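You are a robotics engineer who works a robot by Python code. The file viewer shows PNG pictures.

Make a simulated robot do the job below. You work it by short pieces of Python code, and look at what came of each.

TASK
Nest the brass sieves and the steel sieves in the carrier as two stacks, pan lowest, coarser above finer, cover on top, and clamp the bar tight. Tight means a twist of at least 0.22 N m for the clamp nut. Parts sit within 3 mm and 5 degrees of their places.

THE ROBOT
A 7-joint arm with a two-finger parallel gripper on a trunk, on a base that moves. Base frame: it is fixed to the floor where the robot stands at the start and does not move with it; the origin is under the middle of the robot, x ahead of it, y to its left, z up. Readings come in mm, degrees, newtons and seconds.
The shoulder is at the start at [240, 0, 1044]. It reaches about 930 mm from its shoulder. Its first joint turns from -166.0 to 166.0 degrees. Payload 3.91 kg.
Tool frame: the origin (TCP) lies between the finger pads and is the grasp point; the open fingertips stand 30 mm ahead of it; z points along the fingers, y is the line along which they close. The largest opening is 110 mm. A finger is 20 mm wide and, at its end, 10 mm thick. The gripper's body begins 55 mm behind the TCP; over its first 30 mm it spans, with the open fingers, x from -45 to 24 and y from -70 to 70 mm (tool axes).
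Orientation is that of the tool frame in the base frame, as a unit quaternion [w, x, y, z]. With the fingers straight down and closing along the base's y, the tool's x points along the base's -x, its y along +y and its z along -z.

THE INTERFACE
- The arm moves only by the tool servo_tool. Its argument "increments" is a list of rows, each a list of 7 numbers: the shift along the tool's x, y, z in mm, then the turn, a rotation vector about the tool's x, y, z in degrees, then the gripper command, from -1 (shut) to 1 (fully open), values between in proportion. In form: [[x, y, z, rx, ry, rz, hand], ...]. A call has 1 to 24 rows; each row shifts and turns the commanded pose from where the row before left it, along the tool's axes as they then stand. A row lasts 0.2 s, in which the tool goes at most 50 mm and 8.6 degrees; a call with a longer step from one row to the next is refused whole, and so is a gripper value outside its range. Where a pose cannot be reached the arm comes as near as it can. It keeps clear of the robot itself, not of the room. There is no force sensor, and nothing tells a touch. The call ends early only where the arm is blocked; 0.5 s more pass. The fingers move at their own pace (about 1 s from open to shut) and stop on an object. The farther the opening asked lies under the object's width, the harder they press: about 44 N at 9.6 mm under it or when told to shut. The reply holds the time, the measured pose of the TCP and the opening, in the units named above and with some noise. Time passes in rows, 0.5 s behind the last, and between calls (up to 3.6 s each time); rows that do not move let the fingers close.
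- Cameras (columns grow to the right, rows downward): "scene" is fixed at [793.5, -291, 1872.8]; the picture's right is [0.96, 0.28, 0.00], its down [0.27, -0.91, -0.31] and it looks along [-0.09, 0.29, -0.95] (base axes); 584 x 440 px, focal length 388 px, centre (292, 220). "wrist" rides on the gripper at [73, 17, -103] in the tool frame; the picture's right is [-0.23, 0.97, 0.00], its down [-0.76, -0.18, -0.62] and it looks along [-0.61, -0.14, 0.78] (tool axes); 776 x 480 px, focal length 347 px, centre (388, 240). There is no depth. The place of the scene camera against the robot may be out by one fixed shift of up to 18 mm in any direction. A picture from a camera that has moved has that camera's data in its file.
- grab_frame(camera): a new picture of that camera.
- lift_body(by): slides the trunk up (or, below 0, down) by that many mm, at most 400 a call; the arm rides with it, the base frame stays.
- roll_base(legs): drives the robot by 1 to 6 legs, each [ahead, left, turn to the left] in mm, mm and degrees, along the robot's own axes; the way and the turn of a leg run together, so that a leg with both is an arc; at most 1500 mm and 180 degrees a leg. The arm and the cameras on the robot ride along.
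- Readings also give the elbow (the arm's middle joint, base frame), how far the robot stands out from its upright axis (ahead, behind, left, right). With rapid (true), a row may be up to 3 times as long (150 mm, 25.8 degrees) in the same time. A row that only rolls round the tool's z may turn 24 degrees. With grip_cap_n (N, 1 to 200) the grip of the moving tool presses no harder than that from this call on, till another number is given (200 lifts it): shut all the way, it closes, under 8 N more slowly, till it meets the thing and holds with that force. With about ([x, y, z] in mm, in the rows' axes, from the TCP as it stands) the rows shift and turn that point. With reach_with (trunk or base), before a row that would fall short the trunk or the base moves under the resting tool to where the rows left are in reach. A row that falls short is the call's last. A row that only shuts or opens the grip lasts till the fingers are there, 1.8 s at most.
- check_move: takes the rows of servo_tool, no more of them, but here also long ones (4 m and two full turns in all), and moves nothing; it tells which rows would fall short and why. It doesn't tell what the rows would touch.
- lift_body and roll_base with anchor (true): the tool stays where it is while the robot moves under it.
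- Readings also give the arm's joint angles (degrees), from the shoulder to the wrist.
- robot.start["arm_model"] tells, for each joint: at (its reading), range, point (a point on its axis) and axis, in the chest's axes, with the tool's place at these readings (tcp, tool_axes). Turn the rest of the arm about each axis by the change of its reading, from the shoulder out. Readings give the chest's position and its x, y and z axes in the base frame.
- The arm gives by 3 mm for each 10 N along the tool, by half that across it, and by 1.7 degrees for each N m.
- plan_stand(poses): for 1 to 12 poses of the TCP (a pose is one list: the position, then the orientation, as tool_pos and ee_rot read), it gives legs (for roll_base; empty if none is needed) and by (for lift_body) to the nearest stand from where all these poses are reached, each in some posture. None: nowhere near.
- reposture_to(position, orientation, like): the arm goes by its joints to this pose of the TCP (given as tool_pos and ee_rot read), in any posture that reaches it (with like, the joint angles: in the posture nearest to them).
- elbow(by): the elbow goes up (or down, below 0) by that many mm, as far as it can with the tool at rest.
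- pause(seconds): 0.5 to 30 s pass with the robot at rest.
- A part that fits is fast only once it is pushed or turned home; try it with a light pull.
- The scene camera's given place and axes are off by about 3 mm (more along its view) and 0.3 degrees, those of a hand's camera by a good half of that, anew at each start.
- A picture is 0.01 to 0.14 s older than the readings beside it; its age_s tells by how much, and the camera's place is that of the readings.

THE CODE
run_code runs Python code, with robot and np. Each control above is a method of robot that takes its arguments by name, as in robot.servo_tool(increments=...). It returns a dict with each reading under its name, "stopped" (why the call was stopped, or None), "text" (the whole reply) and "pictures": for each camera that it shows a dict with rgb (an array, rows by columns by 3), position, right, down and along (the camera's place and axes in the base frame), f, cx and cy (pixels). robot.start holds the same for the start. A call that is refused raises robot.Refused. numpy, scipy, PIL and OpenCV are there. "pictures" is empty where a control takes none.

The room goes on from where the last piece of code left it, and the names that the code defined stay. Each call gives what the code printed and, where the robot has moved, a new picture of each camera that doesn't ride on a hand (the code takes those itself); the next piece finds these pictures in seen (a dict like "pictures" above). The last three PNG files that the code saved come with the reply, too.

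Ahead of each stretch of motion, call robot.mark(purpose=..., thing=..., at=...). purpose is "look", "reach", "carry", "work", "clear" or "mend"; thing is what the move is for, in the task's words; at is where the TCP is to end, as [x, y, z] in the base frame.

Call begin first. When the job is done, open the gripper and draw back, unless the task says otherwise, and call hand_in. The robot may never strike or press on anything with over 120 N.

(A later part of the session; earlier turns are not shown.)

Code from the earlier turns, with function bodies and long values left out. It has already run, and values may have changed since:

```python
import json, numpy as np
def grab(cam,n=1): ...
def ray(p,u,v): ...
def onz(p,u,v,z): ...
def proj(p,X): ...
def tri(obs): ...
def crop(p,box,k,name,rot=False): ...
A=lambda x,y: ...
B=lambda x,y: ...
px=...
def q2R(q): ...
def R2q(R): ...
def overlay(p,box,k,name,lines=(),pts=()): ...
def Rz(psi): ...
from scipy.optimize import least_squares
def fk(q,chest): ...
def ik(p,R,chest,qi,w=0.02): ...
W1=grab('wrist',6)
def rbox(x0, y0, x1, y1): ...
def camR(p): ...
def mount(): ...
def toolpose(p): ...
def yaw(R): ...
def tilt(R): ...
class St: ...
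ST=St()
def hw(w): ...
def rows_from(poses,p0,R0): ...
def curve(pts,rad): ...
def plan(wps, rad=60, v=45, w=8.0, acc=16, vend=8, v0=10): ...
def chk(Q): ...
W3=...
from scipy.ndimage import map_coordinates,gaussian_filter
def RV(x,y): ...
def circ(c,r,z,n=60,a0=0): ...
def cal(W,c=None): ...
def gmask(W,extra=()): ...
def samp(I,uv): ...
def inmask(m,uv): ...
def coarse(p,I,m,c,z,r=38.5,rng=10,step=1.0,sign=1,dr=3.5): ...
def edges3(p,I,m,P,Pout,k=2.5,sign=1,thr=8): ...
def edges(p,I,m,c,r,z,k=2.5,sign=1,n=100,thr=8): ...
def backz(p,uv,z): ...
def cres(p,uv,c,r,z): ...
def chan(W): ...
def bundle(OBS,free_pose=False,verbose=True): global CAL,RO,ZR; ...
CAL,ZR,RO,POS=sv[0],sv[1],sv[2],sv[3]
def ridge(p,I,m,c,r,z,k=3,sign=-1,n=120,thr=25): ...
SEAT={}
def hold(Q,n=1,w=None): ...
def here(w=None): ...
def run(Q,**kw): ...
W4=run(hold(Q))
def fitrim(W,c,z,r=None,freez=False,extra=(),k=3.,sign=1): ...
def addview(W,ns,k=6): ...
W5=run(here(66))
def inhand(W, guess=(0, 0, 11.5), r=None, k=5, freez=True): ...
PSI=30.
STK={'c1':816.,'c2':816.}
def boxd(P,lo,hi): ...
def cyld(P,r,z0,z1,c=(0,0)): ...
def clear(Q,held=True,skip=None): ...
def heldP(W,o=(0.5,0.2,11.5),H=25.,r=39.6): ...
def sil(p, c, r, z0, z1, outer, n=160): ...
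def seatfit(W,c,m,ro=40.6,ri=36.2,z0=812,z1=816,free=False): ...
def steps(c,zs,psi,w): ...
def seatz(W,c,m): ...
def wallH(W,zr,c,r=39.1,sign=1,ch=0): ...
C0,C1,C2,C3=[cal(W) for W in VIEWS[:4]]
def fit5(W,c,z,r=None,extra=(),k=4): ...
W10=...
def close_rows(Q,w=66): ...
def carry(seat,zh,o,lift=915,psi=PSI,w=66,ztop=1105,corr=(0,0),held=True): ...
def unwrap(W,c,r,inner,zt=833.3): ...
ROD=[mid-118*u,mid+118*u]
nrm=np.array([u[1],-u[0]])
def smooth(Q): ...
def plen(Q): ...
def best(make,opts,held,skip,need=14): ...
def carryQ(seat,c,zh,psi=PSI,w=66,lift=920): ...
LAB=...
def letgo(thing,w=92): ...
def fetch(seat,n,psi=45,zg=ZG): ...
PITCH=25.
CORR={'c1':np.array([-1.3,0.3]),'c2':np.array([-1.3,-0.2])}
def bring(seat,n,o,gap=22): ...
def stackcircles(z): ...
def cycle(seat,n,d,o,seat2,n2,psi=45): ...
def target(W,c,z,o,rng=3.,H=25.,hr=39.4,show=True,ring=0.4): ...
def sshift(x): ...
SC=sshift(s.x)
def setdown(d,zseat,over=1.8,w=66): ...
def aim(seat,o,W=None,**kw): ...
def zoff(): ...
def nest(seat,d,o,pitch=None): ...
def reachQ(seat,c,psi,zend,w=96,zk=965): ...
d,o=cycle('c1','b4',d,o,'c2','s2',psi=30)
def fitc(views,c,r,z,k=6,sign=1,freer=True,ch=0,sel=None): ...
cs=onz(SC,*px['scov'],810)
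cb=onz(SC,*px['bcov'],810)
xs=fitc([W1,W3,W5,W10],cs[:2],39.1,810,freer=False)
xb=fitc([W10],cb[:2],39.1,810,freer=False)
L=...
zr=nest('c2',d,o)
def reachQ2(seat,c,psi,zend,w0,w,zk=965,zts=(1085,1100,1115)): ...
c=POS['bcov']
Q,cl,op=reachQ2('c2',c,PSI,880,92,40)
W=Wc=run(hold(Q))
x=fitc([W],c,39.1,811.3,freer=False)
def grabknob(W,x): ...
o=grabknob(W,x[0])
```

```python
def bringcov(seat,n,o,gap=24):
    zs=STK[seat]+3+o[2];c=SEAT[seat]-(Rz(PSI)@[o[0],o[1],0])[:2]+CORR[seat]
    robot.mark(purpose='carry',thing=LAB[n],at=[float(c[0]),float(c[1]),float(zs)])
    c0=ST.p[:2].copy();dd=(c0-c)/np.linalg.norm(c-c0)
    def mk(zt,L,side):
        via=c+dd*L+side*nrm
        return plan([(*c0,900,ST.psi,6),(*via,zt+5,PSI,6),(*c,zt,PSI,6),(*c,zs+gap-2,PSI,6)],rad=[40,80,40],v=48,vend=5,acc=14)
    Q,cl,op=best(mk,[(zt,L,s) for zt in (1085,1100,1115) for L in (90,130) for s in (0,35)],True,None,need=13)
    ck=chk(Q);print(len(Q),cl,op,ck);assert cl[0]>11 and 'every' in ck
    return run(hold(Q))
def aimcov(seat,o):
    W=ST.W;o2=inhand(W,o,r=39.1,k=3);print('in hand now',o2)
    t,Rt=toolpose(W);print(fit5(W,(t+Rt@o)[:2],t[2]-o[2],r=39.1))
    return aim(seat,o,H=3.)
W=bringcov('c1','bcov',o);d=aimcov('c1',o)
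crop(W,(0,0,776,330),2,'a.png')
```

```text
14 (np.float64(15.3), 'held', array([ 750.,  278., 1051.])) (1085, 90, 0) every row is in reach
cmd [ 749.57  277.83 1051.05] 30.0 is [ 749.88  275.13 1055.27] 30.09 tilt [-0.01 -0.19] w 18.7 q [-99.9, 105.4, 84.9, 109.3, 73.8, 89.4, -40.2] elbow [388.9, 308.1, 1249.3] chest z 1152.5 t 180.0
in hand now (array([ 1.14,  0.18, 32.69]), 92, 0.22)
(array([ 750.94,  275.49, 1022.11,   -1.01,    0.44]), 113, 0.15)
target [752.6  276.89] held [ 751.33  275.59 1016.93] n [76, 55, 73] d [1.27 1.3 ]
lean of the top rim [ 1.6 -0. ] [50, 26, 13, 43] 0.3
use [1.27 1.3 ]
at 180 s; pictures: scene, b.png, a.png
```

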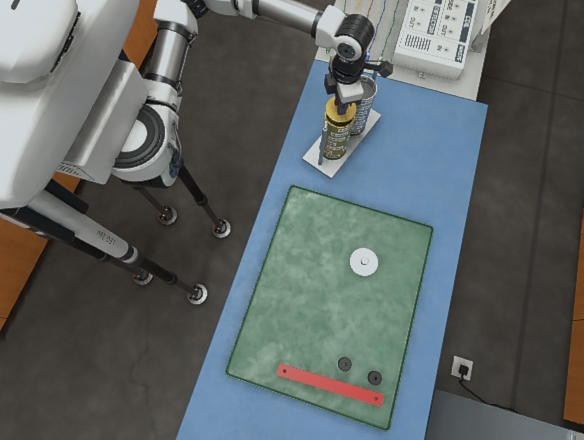

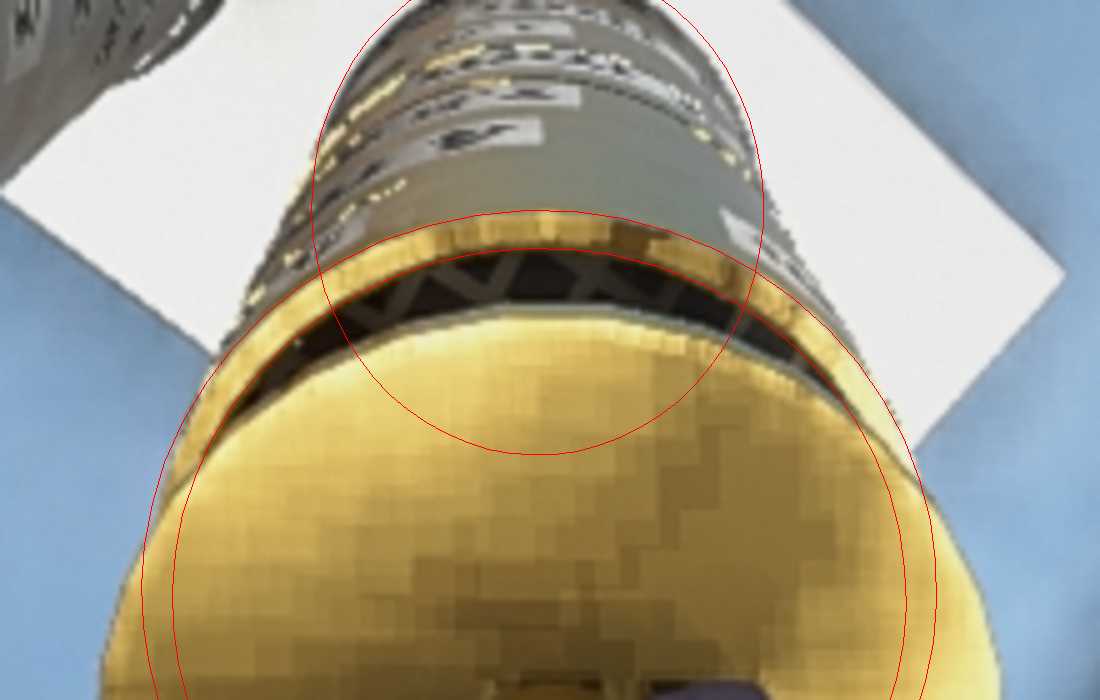

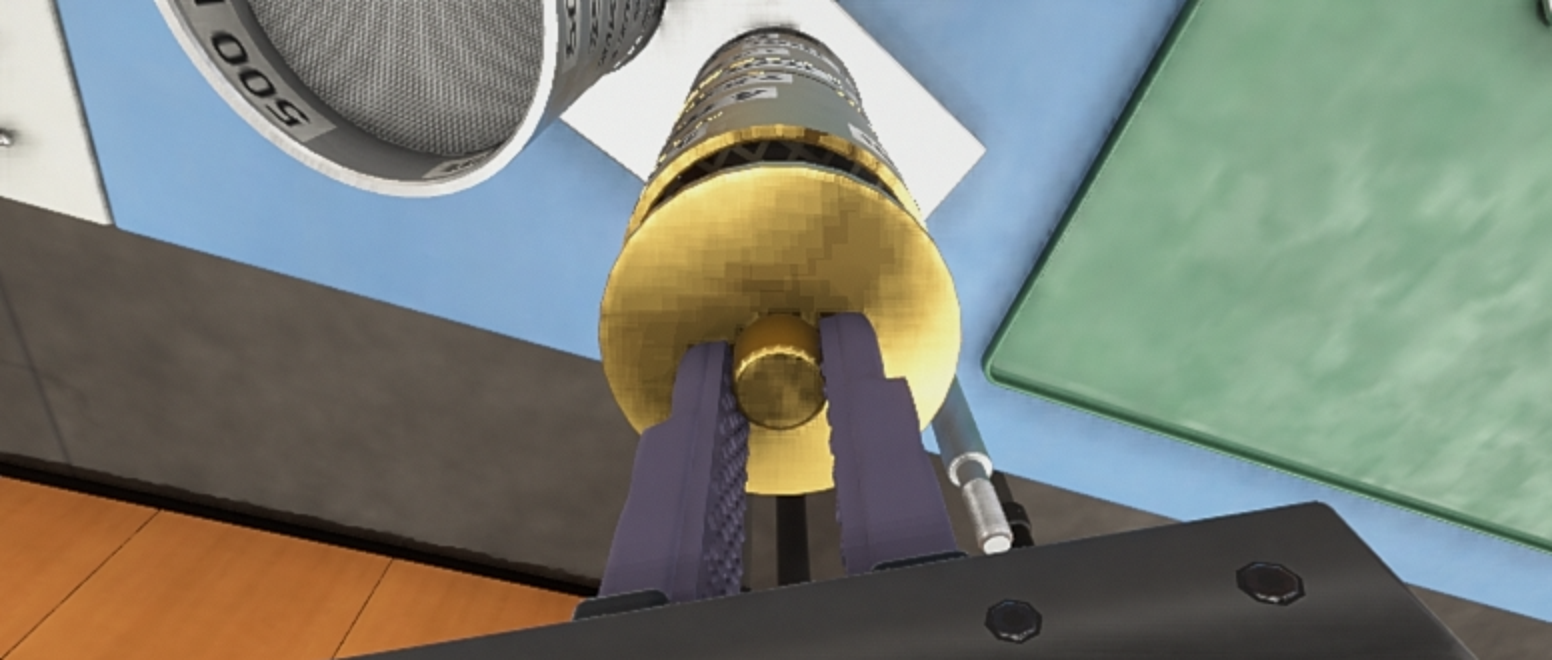

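```python
Wr1a=W
def nestcov(seat,d,o):
    zs=STK[seat]+3+o[2]-zoff();print('z offset',zoff())
    W=setdown(d,zs,over=2.5,w=6);t,Rt=toolpose(W);o2=inhand(W,o,r=39.1,k=3)[0]
    print('in hand',o2,'top z',round(t[2]-o2[2],1),round(ST.r['tool_pos'][2]-o2[2],1),'want',STK[seat]+3,'xy',(t+Rt@o2)[:2])
    crop(W,(250,20,530,290),4,'c.png');return (t[2]+ST.r['tool_pos'][2])/2-o2[2]
ST.lean=np.array([1.0,0.15])
zr=nestcov('c1',np.array([1.0,1.25]),o);Wr1b=ST.W
```

```text
z offset 3.339327569988427
cmd [ 749.57  278.93 1023.21] 30.0 is [ 748.41  279.5  1028.77] 29.91 tilt [ 0.24 -0.36] w 18.7 q [-99.8, 103.7, 87.5, 110.0, 76.4, 87.3, -40.3] elbow [391.3, 309.1, 1238.2] chest z 1152.7 t 181.4
in hand [ 1.21  0.17 32.52] top z 996.2 995.3 want 996.7 xy [749.74 280.09]
at 181 s; pictures: scene, c.png
```

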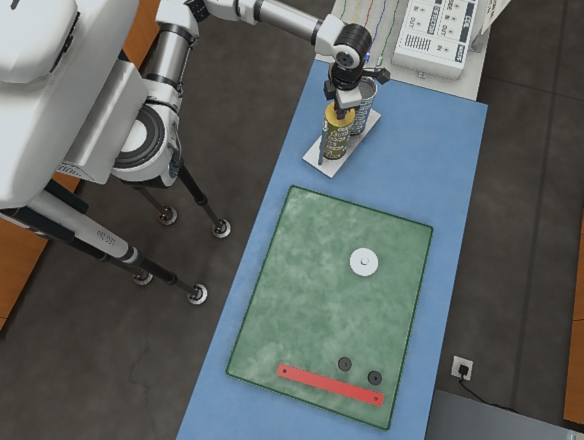

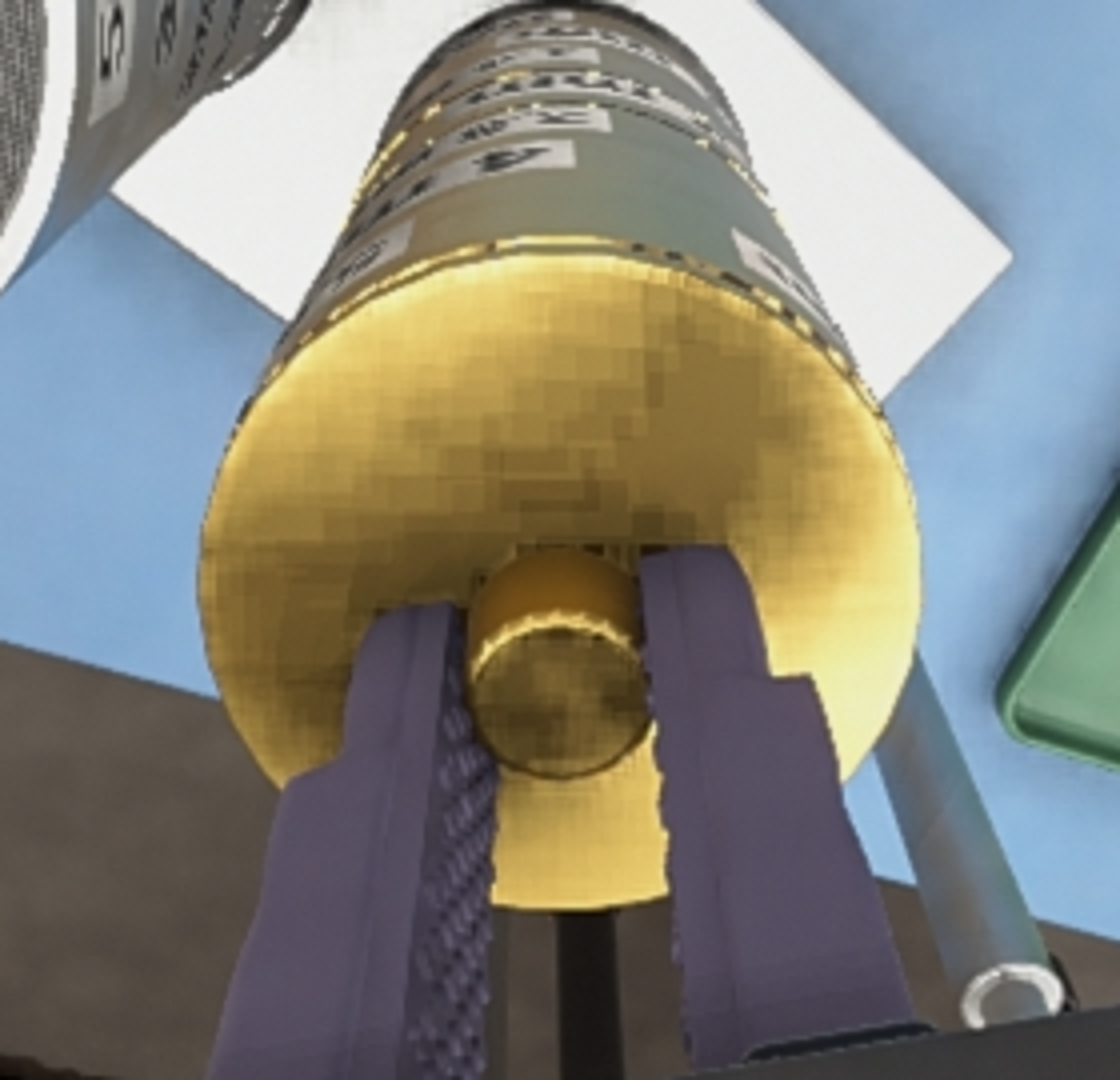

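```python
def letgo2(thing,w,up=2.2):
    robot.mark(purpose='clear',thing=thing,at=[float(x) for x in ST.p])
    Q=here(w);Q[0,2]+=up
    return run(hold(Q,2),quiet=True)
W=letgo2('brass cover',40);t,Rt=toolpose(W);print(W['w'],fit5(W,(t+Rt@o)[:2],996.5,r=39.1))
STK['c1']=996.7
c=POS['scov']+[-1.,0.5];robot.mark(purpose='reach',thing='steel cover',at=[float(c[0]),float(c[1]),844])
Q,cl,op=reachQ2('c1',c,PSI,876,40,40,zts=(1100,1115));print(len(Q),cl,op,chk(Q));assert cl[0]>12 and W['w']>35
W=run(hold(Q))
x=fitc([W],c,39.1,811.3,freer=False);print(x);assert x[2]<0.3 and x[1][0]>50 and abs(x[0][3]-811.3)<2.5
o=grabknob(W,x[0]);assert 16<ST.r['width']<21
W=bringcov('c2','scov',o);d=aimcov('c2',o);Wr2a=W
crop(W,(0,0,776,330),2,'c.png')
```

```text
40.6 (array([749.6 , 280.37, 995.63,  -0.55,   0.31]), 121, 0.16)
15 (np.float64(34.6), 'f1', array([ 750.,  279., 1025.])) (1100, 60, 0) every row is in reach
cmd [921.2 -36.1 876. ] 30.0 is [921.17 -37.02 878.64] 29.97 tilt [ 0.16 -0.32] w 40.4 q [-49.0, 97.2, 105.9, 101.0, 86.0, 73.0, -80.6] elbow [673.9, 207.0, 1184.9] chest z 1148.8 t 185.6
(array([921.02, -36.72,  39.1 , 810.56]), [86], 0.11)
cmd [920.75 -35.68 840.32] 30.0 is [920.44 -35.19 844.54] 29.99 tilt [ 0.13 -0.41] w 18.4 q [-48.3, 94.5, 108.9, 99.9, 88.9, 70.6, -80.7] elbow [678.0, 208.1, 1166.1] chest z 1148.8 t 187.8
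(array([-0.52,  0.25, 32.09]), 94, 0.12)
15 (np.float64(15.1), 'held', array([ 789.,  375., 1051.])) (1085, 90, 0) every row is in reach
cmd [ 788.72  374.98 1050.79] 30.0 is [ 788.26  372.56 1053.75] 29.9 tilt [ 0.21 -0.22] w 18.4 q [-92.7, 106.1, 91.0, 87.4, 74.0, 89.5, -24.6] elbow [429.6, 309.6, 1250.4] chest z 1149.1 t 191.2
in hand now (array([-0.69,  0.31, 32.3 ]), 80, 0.22)
(array([ 787.81,  372.06, 1020.95,   -1.17,    0.12]), 96, 0.18)
target [789.18 372.5 ] held [ 788.08  372.22 1015.65] n [77, 51, 75] d [1.1  0.28]
lean of the top rim [ 1.21 -1.12] [51, 26, 12, 27] 0.17
use [0.85 0.52]
at 191 s; pictures: scene, a.png, b.png, c.png
```

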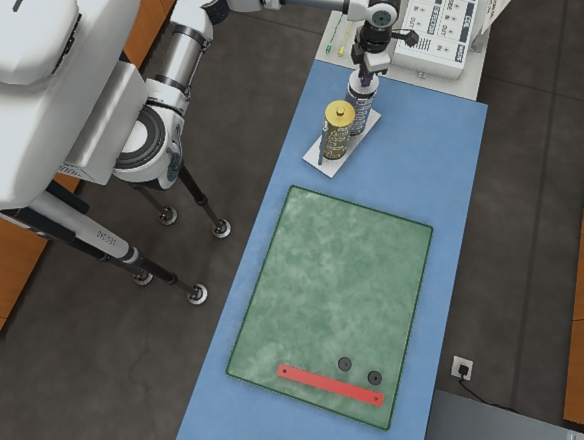

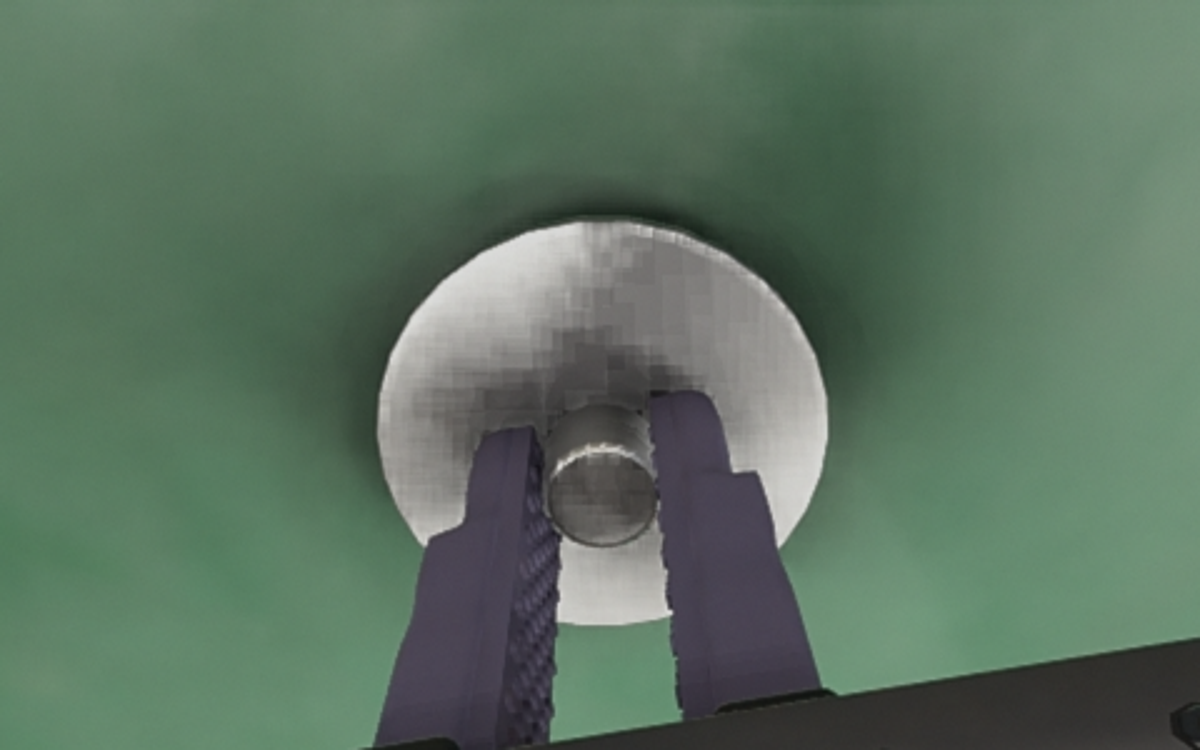

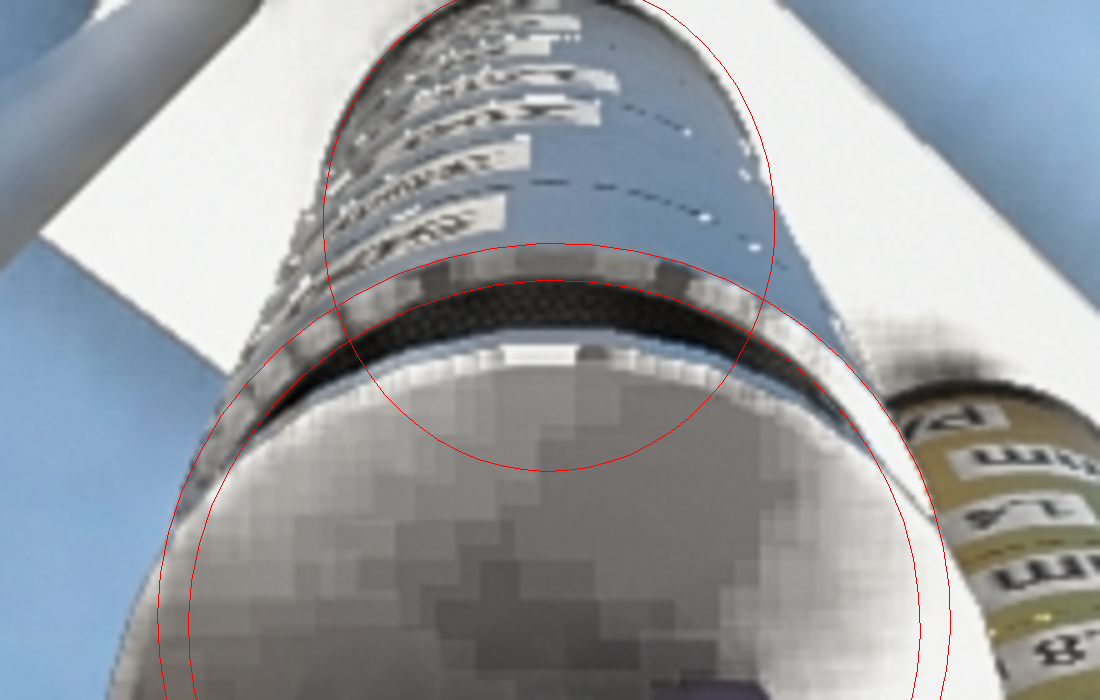

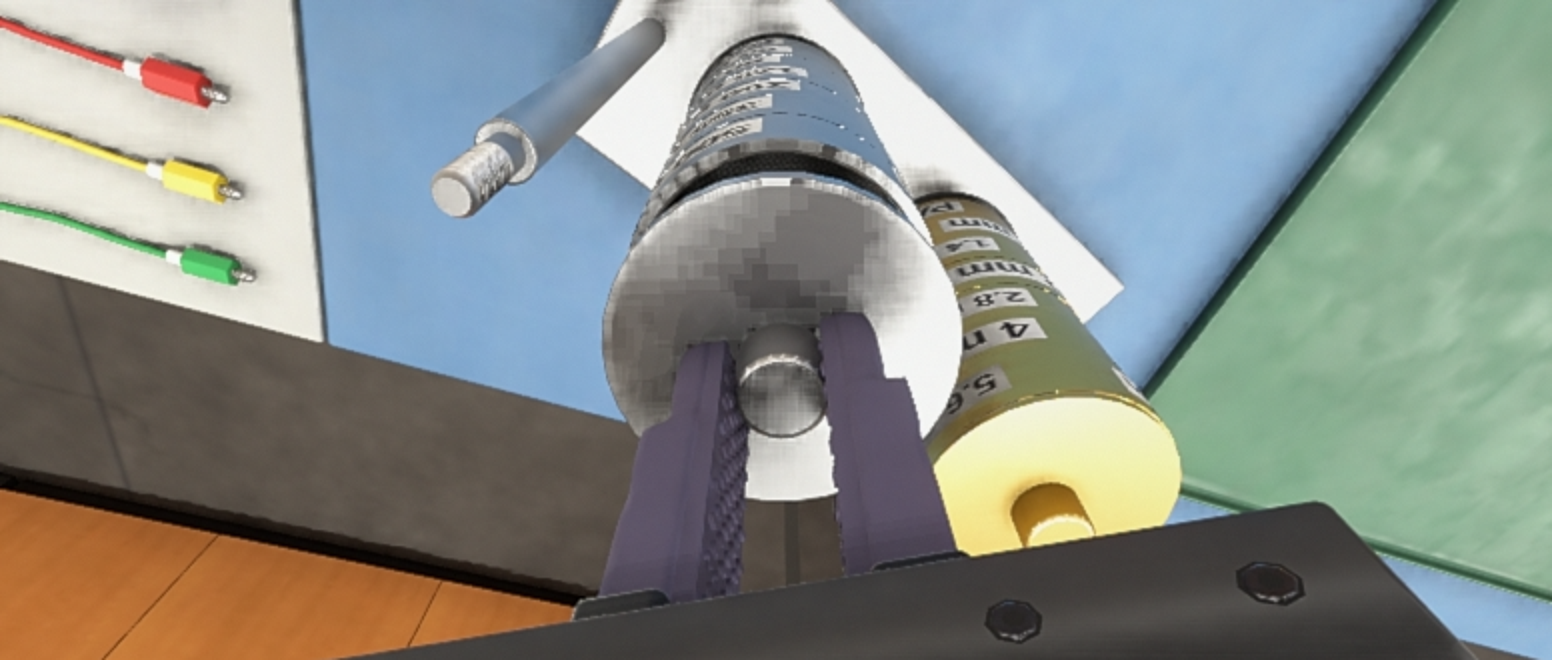

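```python
zr=nestcov('c2',d,o);Wr2b=ST.W
def outer_ring(W,c,dz=0):
    p=cal(W);I=chan(W);m=gmask(W);x=np.array(c,float)
    for it in range(3):
        e=edges(p,I,m,x,41.,812.7+dz,k=3 if it==0 else 2,sign=-1,n=200)
        X=backz(p,e,812.7)[:,:2];v=p['position'][:2]-x;v/=np.linalg.norm(v);e=e[((X-x)@v)>24]
        s=least_squares(lambda y:cres(p,e,y,41.,812.7+dz),x,loss='cauchy',f_scale=.3);x=s.x
    return x,len(e),round(float(np.median(np.abs(s.fun))),2)
for W,k,g in [(Wr1b,'c1',(1.2,.2,32.5)),(Wr2b,'c2',o)]:
    t,Rt=toolpose(W);oo=inhand(W,g,r=39.1,k=3)[0];top=t+Rt@oo;rg=outer_ring(W,top[:2],top[2]-996.4);print(k,top,rg,top[:2]-rg[0])
```

```text
z offset 1.9812098307381802
cmd [ 788.48  376.5  1024.31] 30.0 is [ 787.8   376.71 1028.81] 29.96 tilt [ 0.16 -0.51] w 18.4 q [-92.8, 104.3, 92.6, 88.1, 75.6, 87.6, -24.8] elbow [430.9, 310.3, 1236.3] chest z 1149.2 t 192.5
in hand [-0.66  0.33 32.21] top z 996.6 995.6 want 996.7 xy [787.67 376.18]
c1 [749.74 280.09 996.26] (array([749.83, 278.99]), 61, 0.08) [-0.09  1.1 ]
c2 [787.67 376.18 996.6 ] (array([787.8 , 375.83]), 61, 0.08) [-0.13  0.35]
at 193 s; pictures: scene, c.png
```

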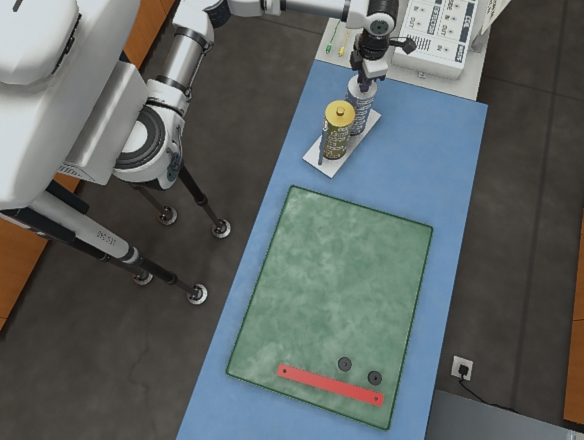

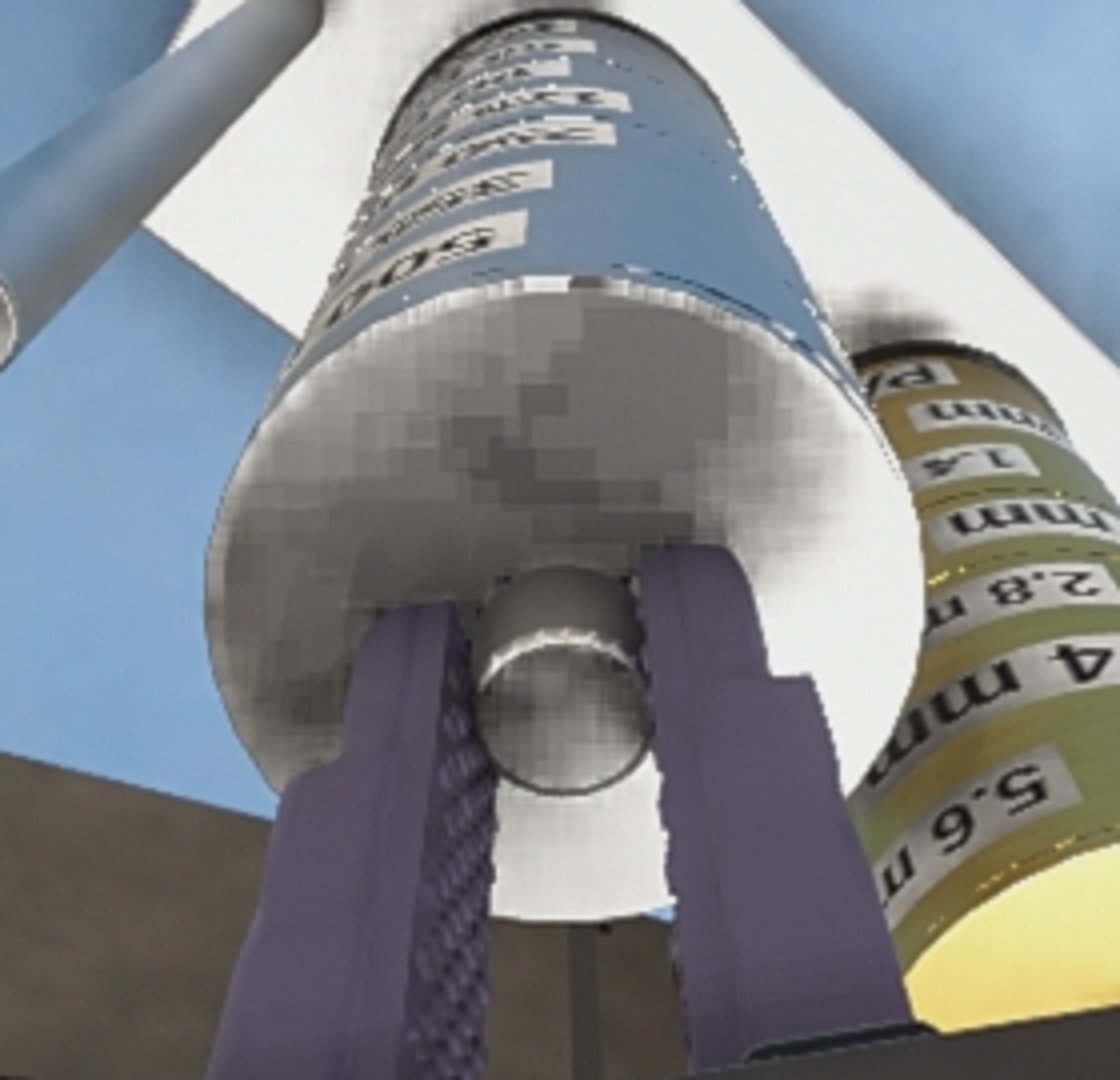

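```python
def rodL(rd,zt=1040,zs=1011): return [(circ(rd,5.5,zs),'red'),(circ(rd,4,zt-1),'red'),(circ(rd,3.2,zt),'yellow'),(circ(rd,5.5,812.7),'red')]
print(ROD)
overlay(cal(Wr2a),(205,0,345,120),10,'a.png',rodL(ROD[1]))
overlay(cal(Wr2b),(140,0,345,160),7,'b.png',rodL(ROD[1]))
overlay(cal(Wr1a),(460,210,530,290),12,'c.png',rodL(ROD[0]))
```

```text
[array([727.04, 216.53]), array([813.36, 436.17])]
at 193 s; pictures: a.png, b.png, c.png
```

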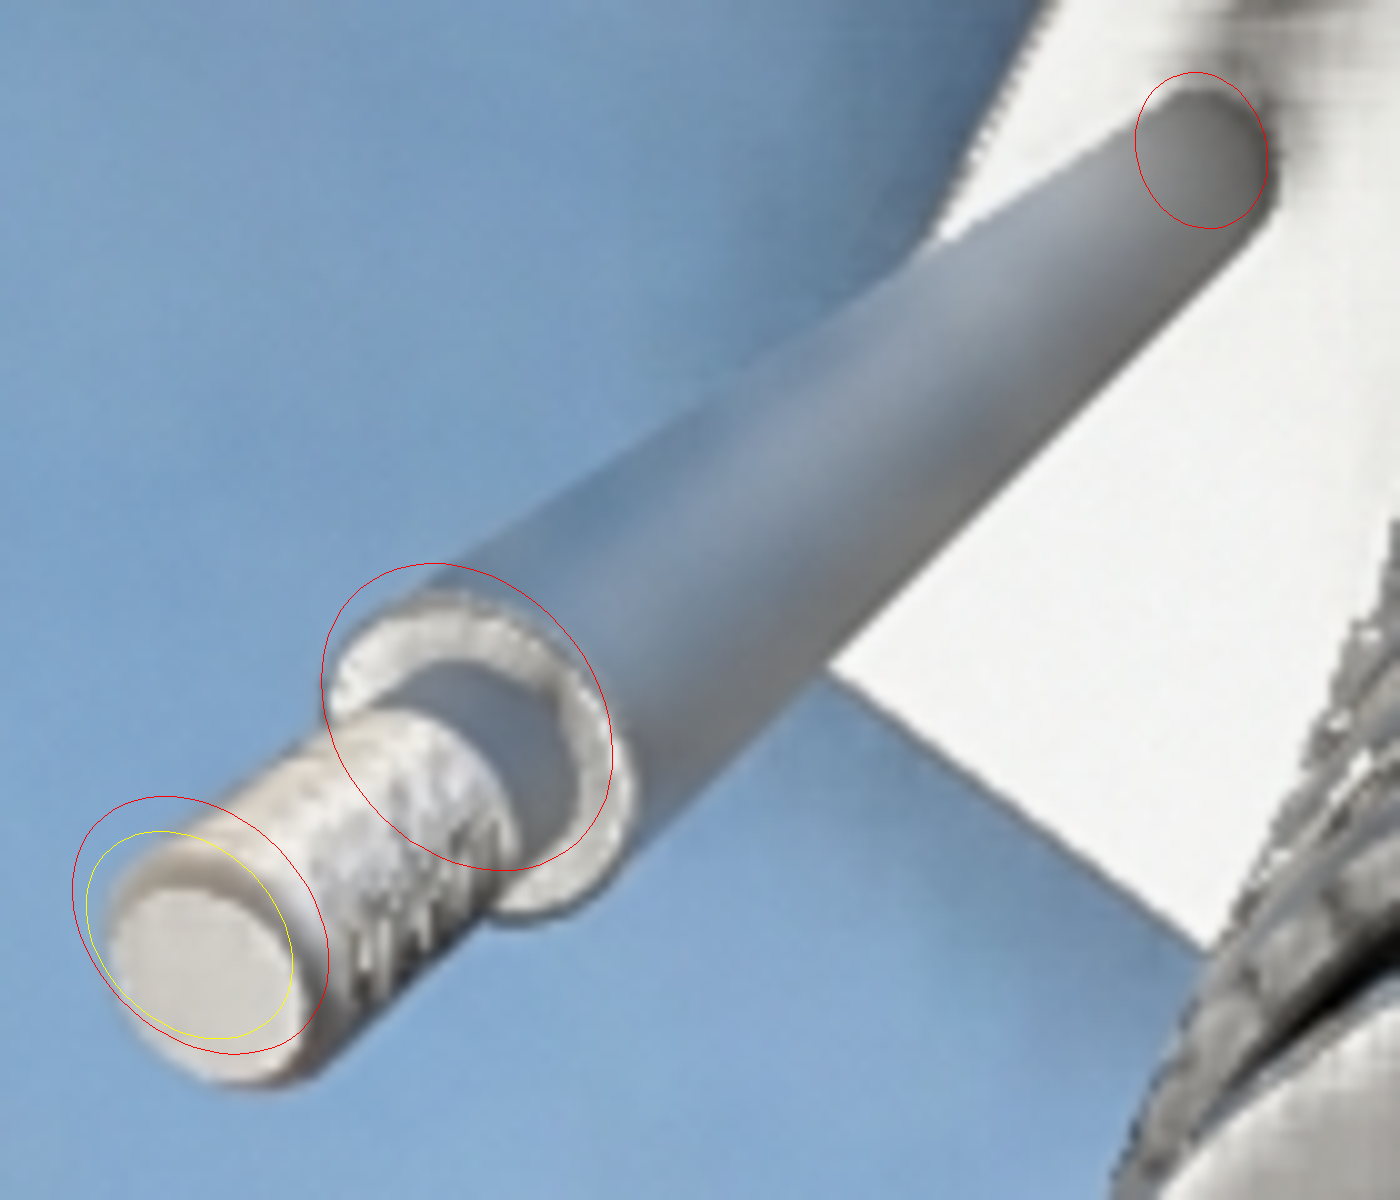

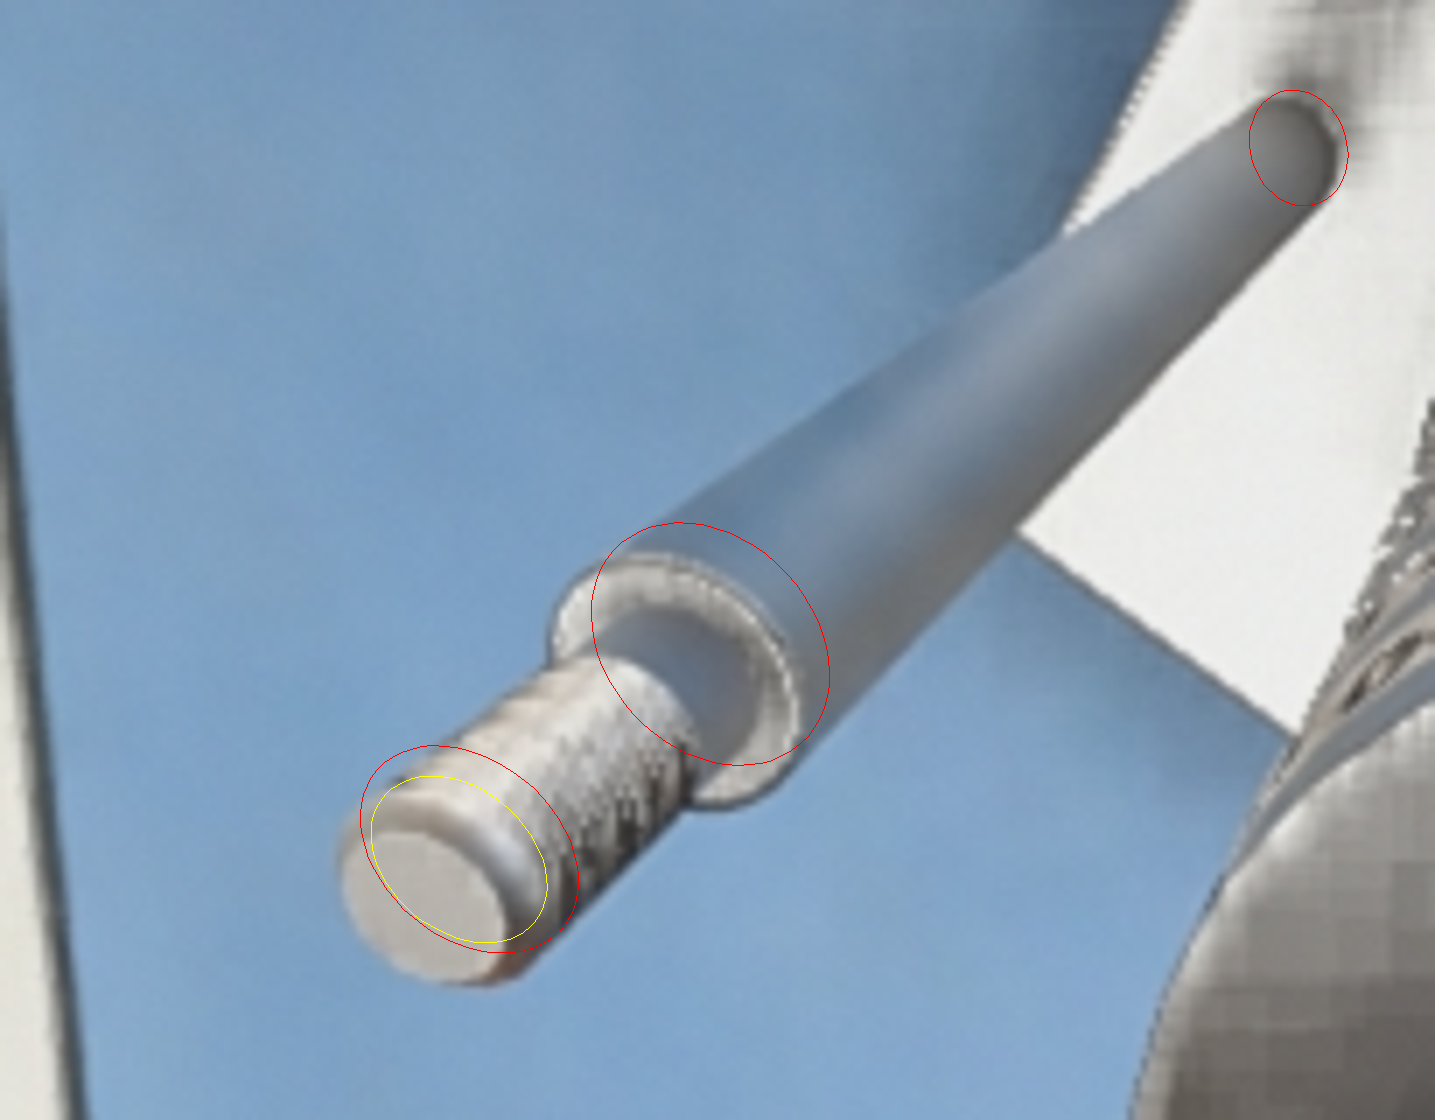

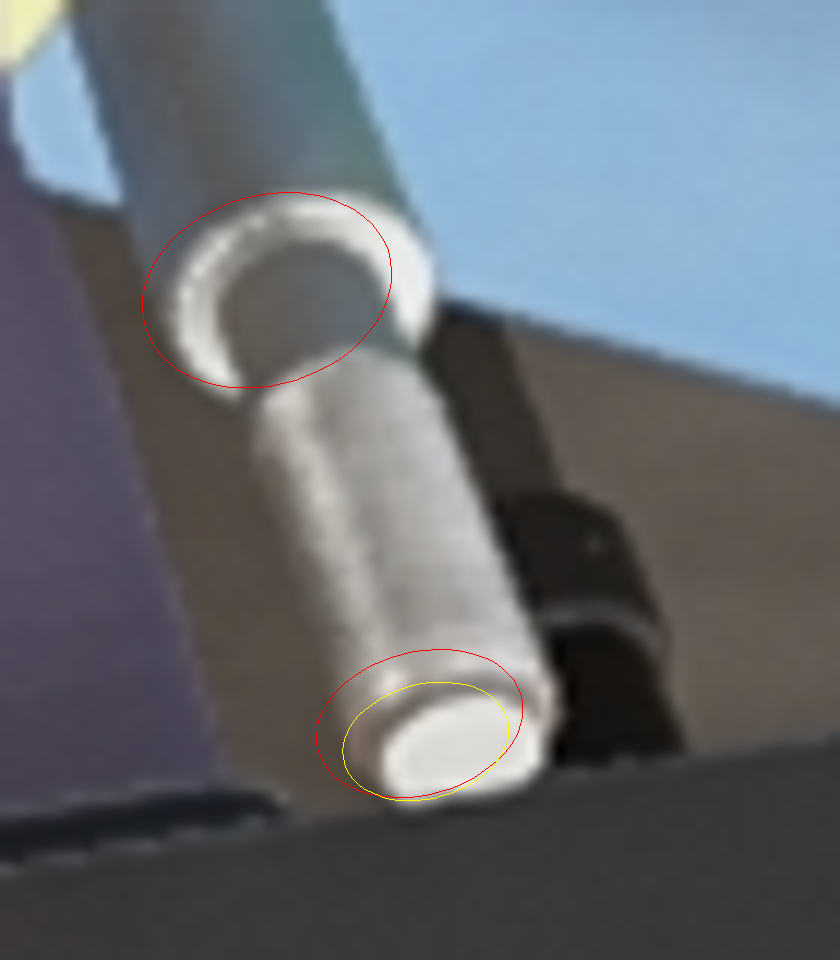

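```python
def K(box,k): return lambda x,y:(box[0]+x/k-.5,box[1]+y/k-.5)
Ka,Kb,Kc=K((205,0),10),K((140,0),7),K((460,210),12)
def zon(p,uv,xy):
    d=ray(p,*uv);s=((xy-p['position'][:2])@d[:2])/(d[:2]@d[:2]);X=p['position']+s*d;return X
for W,base,sh,tip in [(Wr2a,Ka(1208,168),Ka(481,760),Ka(207,986)),(Wr2b,Kb(1288,152),Kb(678,681),Kb(425,908))]:
    p=cal(W);b=onz(p,*base,812.7);print('base',b,'sh',zon(p,sh,b[:2]),'tip',zon(p,tip,b[:2]),'tip@1040',onz(p,*tip,1040),'sh@1011',onz(p,*sh,1011.3))
p=cal(Wr1a);print(onz(p,*Kc(464,751),1040),onz(p,*Kc(302,298),1011.3))
p=cal(Wr1b);Kd=K((250,20),4);print(onz(p,*Kd(1011,1003),1011.3))
print('tip2 tri',tri([(cal(Wr2a),*Ka(207,986)),(C1,*K((580,130),8)(1128,1008))]))
print('tip1 tri',tri([(cal(Wr1a),*Kc(464,751)),(C1,*K((410,100),9)(456,1151))]))
print('hole',fitc([W3],[1027.6,-366.2],5,812.3,k=3,sign=-1))
W=W3;p=cal(W);e=edges(p,chan(W),gmask(W),[1027.6,-366.2],5,812.3,k=3,sign=-1);X=backz(p,e,812.3)[:,:2]
s=least_squares(lambda y:np.linalg.norm(X-y[:2],axis=1)-y[2],[1027,-366,5],loss='cauchy',f_scale=.2);print(s.x)
overlay(p,(660,110,776,180),10,'a.png',[(circ(s.x[:2],s.x[2],812.3),'yellow'),(circ([1013.5,-320.3],16,825),'yellow'),(circ([1013.5,-320.3],18,823),'cyan'),(circ([1013.5,-320.3],18,802.3),'cyan'),(circ([1013.5,-320.3],4,825),'cyan')])
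```

```text
base [812.35 435.45 812.7 ] sh [ 812.31  435.4  1011.78] tip [ 812.26  435.35 1040.83] tip@1040 [ 811.93  435.64 1040.  ] sh@1011 [ 812.15  435.54 1011.3 ]
base [812.7  437.27 812.7 ] sh [ 812.33  436.82 1013.59] tip [ 812.16  436.61 1042.14] tip@1040 [ 811.07  437.51 1040.  ] sh@1011 [ 811.44  437.56 1011.3 ]
[ 727.04  214.85 1040.  ] [ 727.38  215.03 1011.3 ]
[ 725.59  216.78 1011.3 ]
tip2 tri (array([ 812.67,  435.01, 1041.87]), [array([-0.1,  0. ]), array([-0.,  0.])])
tip1 tri (array([ 728.33,  216.1 , 1041.66]), [array([-0.2, -0. ]), array([-0.1,  0.1])])
hole (array([1038.66, -433.91,    5.68,  756.08]), [120], 0.06)
[1027.42 -366.51    4.58]
at 193 s; pictures: a.png
```

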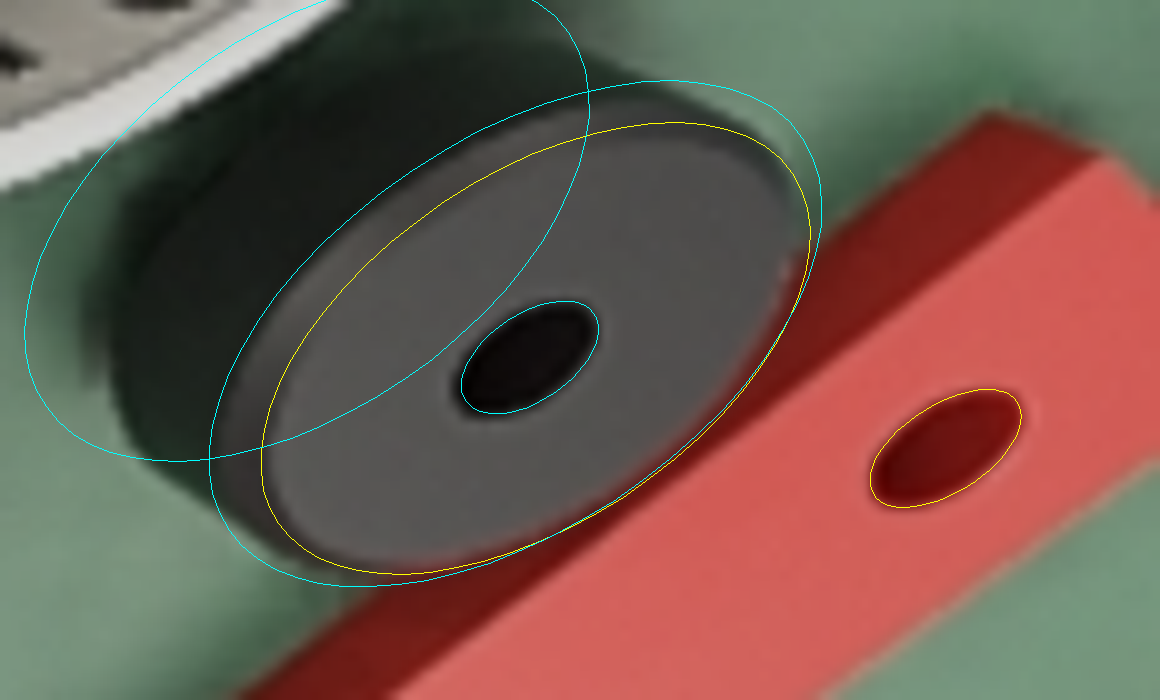

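```python
Wr2c=letgo2('steel cover',44);print(Wr2c['w']);assert Wr2c['w']>38
STK['c2']=996.7;ROD=[np.array([727.8,216.2]),np.array([812.6,436.0])]
robot.mark(purpose='reach',thing='bar',at=[910,-367,834])
c0=ST.p[:2]
Q=plan([(*c0,1075,PSI,44),(800,305,1102,1,46)],rad=30,vend=5);print(len(Q),clear(Q,held=False,skip='c2'),chk(Q))
W=Wtop=run(hold(Q))
overlay(cal(W),(0,0,776,330),2,'a.png',rodL(ROD[0],1041.7,1012)+rodL(ROD[1],1041.7,1012)+[(circ(SEAT[k],39.1,996.6),'red') for k in SEAT])
```

```text
44.5
8 (np.float64(34.1), 'f2', array([ 788.,  376., 1027.])) every row is in reach
cmd [ 800.  305. 1102.] 1.0 is [ 799.53  303.99 1103.51] 1.0 tilt [-0.07 -0.45] w 45.3 q [-91.7, 108.7, 83.9, 94.3, 70.7, 94.1, -5.5] elbow [438.7, 301.8, 1267.2] chest z 1149.1 t 195.5
at 196 s; pictures: scene, a.png
```

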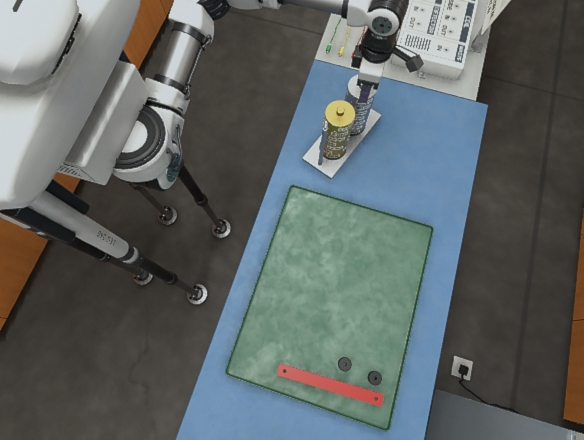

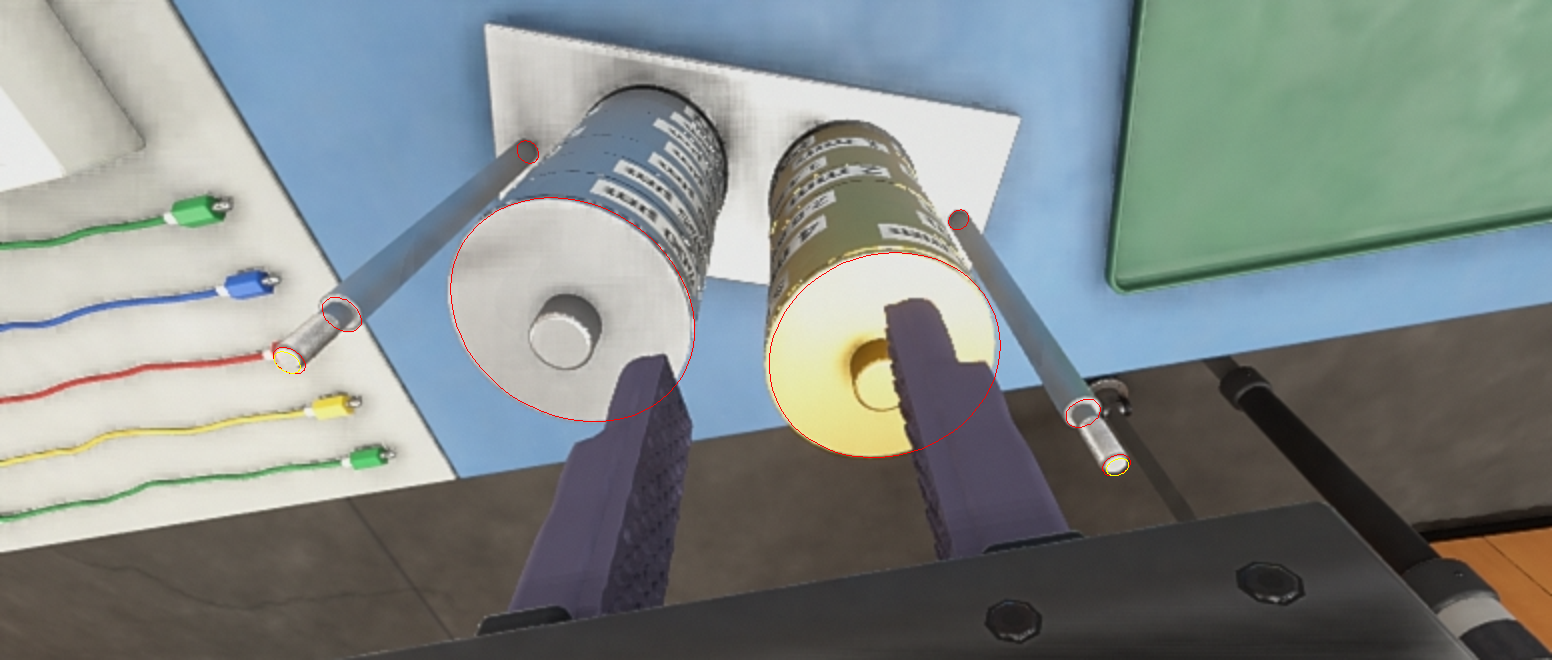

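```python
Wtop2=grab('wrist',8);Wtop2['w']=Wtop['w'];W=Wtop2;p=cal(W)
def edges_abs(p,W,m,P,Pout,k=2.):
    # strongest colour edge along the normal
    u=proj(p,P);tg=np.gradient(u,axis=0);n=np.stack([tg[:,1],-tg[:,0]],1);n/=np.linalg.norm(n,axis=1)[:,None]+1e-9
    s=np.arange(-k-.5,k+.51,.25);uv=u[:,None]+s[None,:,None]*n[:,None]
    pr=np.stack([map_coordinates(gaussian_filter(W['rgb'][...,c].astype(float),0.6),[uv[...,1],uv[...,0]],order=3,mode='nearest') for c in range(3)],-1)
    g=np.linalg.norm(pr[:,:-4]-pr[:,4:],axis=-1);sc=s[2:-2];j=g.argmax(1);ok=inmask(m,uv).all(1);out=[]
    for i in range(len(u)):
        if not ok[i] or j[i] in (0,len(sc)-1) or g[i,j[i]]<10: continue
        a,b,c=g[i,j[i]-1:j[i]+2];out.append(u[i]+(sc[j[i]]+.25*.5*(a-c)/(a-2*b+c-1e-9))*n[i])
    return np.array(out).reshape(-1,2)
def fitabs(W,c,r,z,k=3,freez=False,freer=False,extra=(),n=140,p=None):
    p=cal(W) if p is None else p;m=gmask(W,extra);x=np.r_[c,r,z]
    for it in range(4):
        e=edges_abs(p,W,m,circ(x[:2],x[2],x[3],n),None,k if it<2 else 1.5)
        s=least_squares(lambda y:np.r_[cres(p,e,y[:2],y[2],y[3]),(y[2]-r)*(0.01 if freer else 100),(y[3]-z)*(0.01 if freez else 100)],x,loss='cauchy',f_scale=.3) if (freer and freez) else None
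        if s is None:
            idx=[0,1]+([2] if freer else [])+([3] if freez else [])
            def f(y):
                xx=x.copy();xx[idx]=y;return cres(p,e,xx[:2],xx[2],xx[3])
            s=least_squares(f,x[idx],loss='cauchy',f_scale=.3);x[idx]=s.x
        else: x=s.x
    return x,len(e),round(float(np.median(np.abs(s.fun))),2)
COV={}
for k in SEAT:
    a=fitabs(W,SEAT[k],39.1,996.6,k=4,freez=True);b=fitabs(W,a[0][:2],39.1,996.6,freer=True);print(k,a,b);COV[k]=b[0]
TIP=[fitabs(W,rd,3.,1041.7,k=1.5,freer=True,n=50) for rd in ROD];print(TIP)
L=[(circ(x[0][:2],x[0][2],1041.7),'red') for x in TIP]+[(circ(x[0][:2],6,1012),'red') for x in TIP]+[(circ(x[0][:2],4,1040.7),'yellow') for x in TIP]
overlay(p,(128,138,192,194),16,'a.png',L);overlay(p,(520,190,580,246),16,'b.png',L)
overlay(p,(210,80,520,240),5,'c.png',[(circ(x[:2],x[2],x[3]),'red') for x in COV.values()])
```

```text
c1 (array([751.14, 279.46,  39.1 , 995.25]), 92, 0.12) (array([751.91, 279.52,  38.85, 996.6 ]), 92, 0.12)
c2 (array([788.74, 376.4 ,  39.1 , 994.93]), 101, 0.13) (array([789.4 , 375.71,  38.79, 996.6 ]), 101, 0.13)
[(array([ 729.  ,  216.85,    3.02, 1041.7 ]), 44, 0.06), (array([ 813.78,  434.93,    2.91, 1041.7 ]), 40, 0.09)]
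at 196 s; pictures: a.png, b.png, c.png
```

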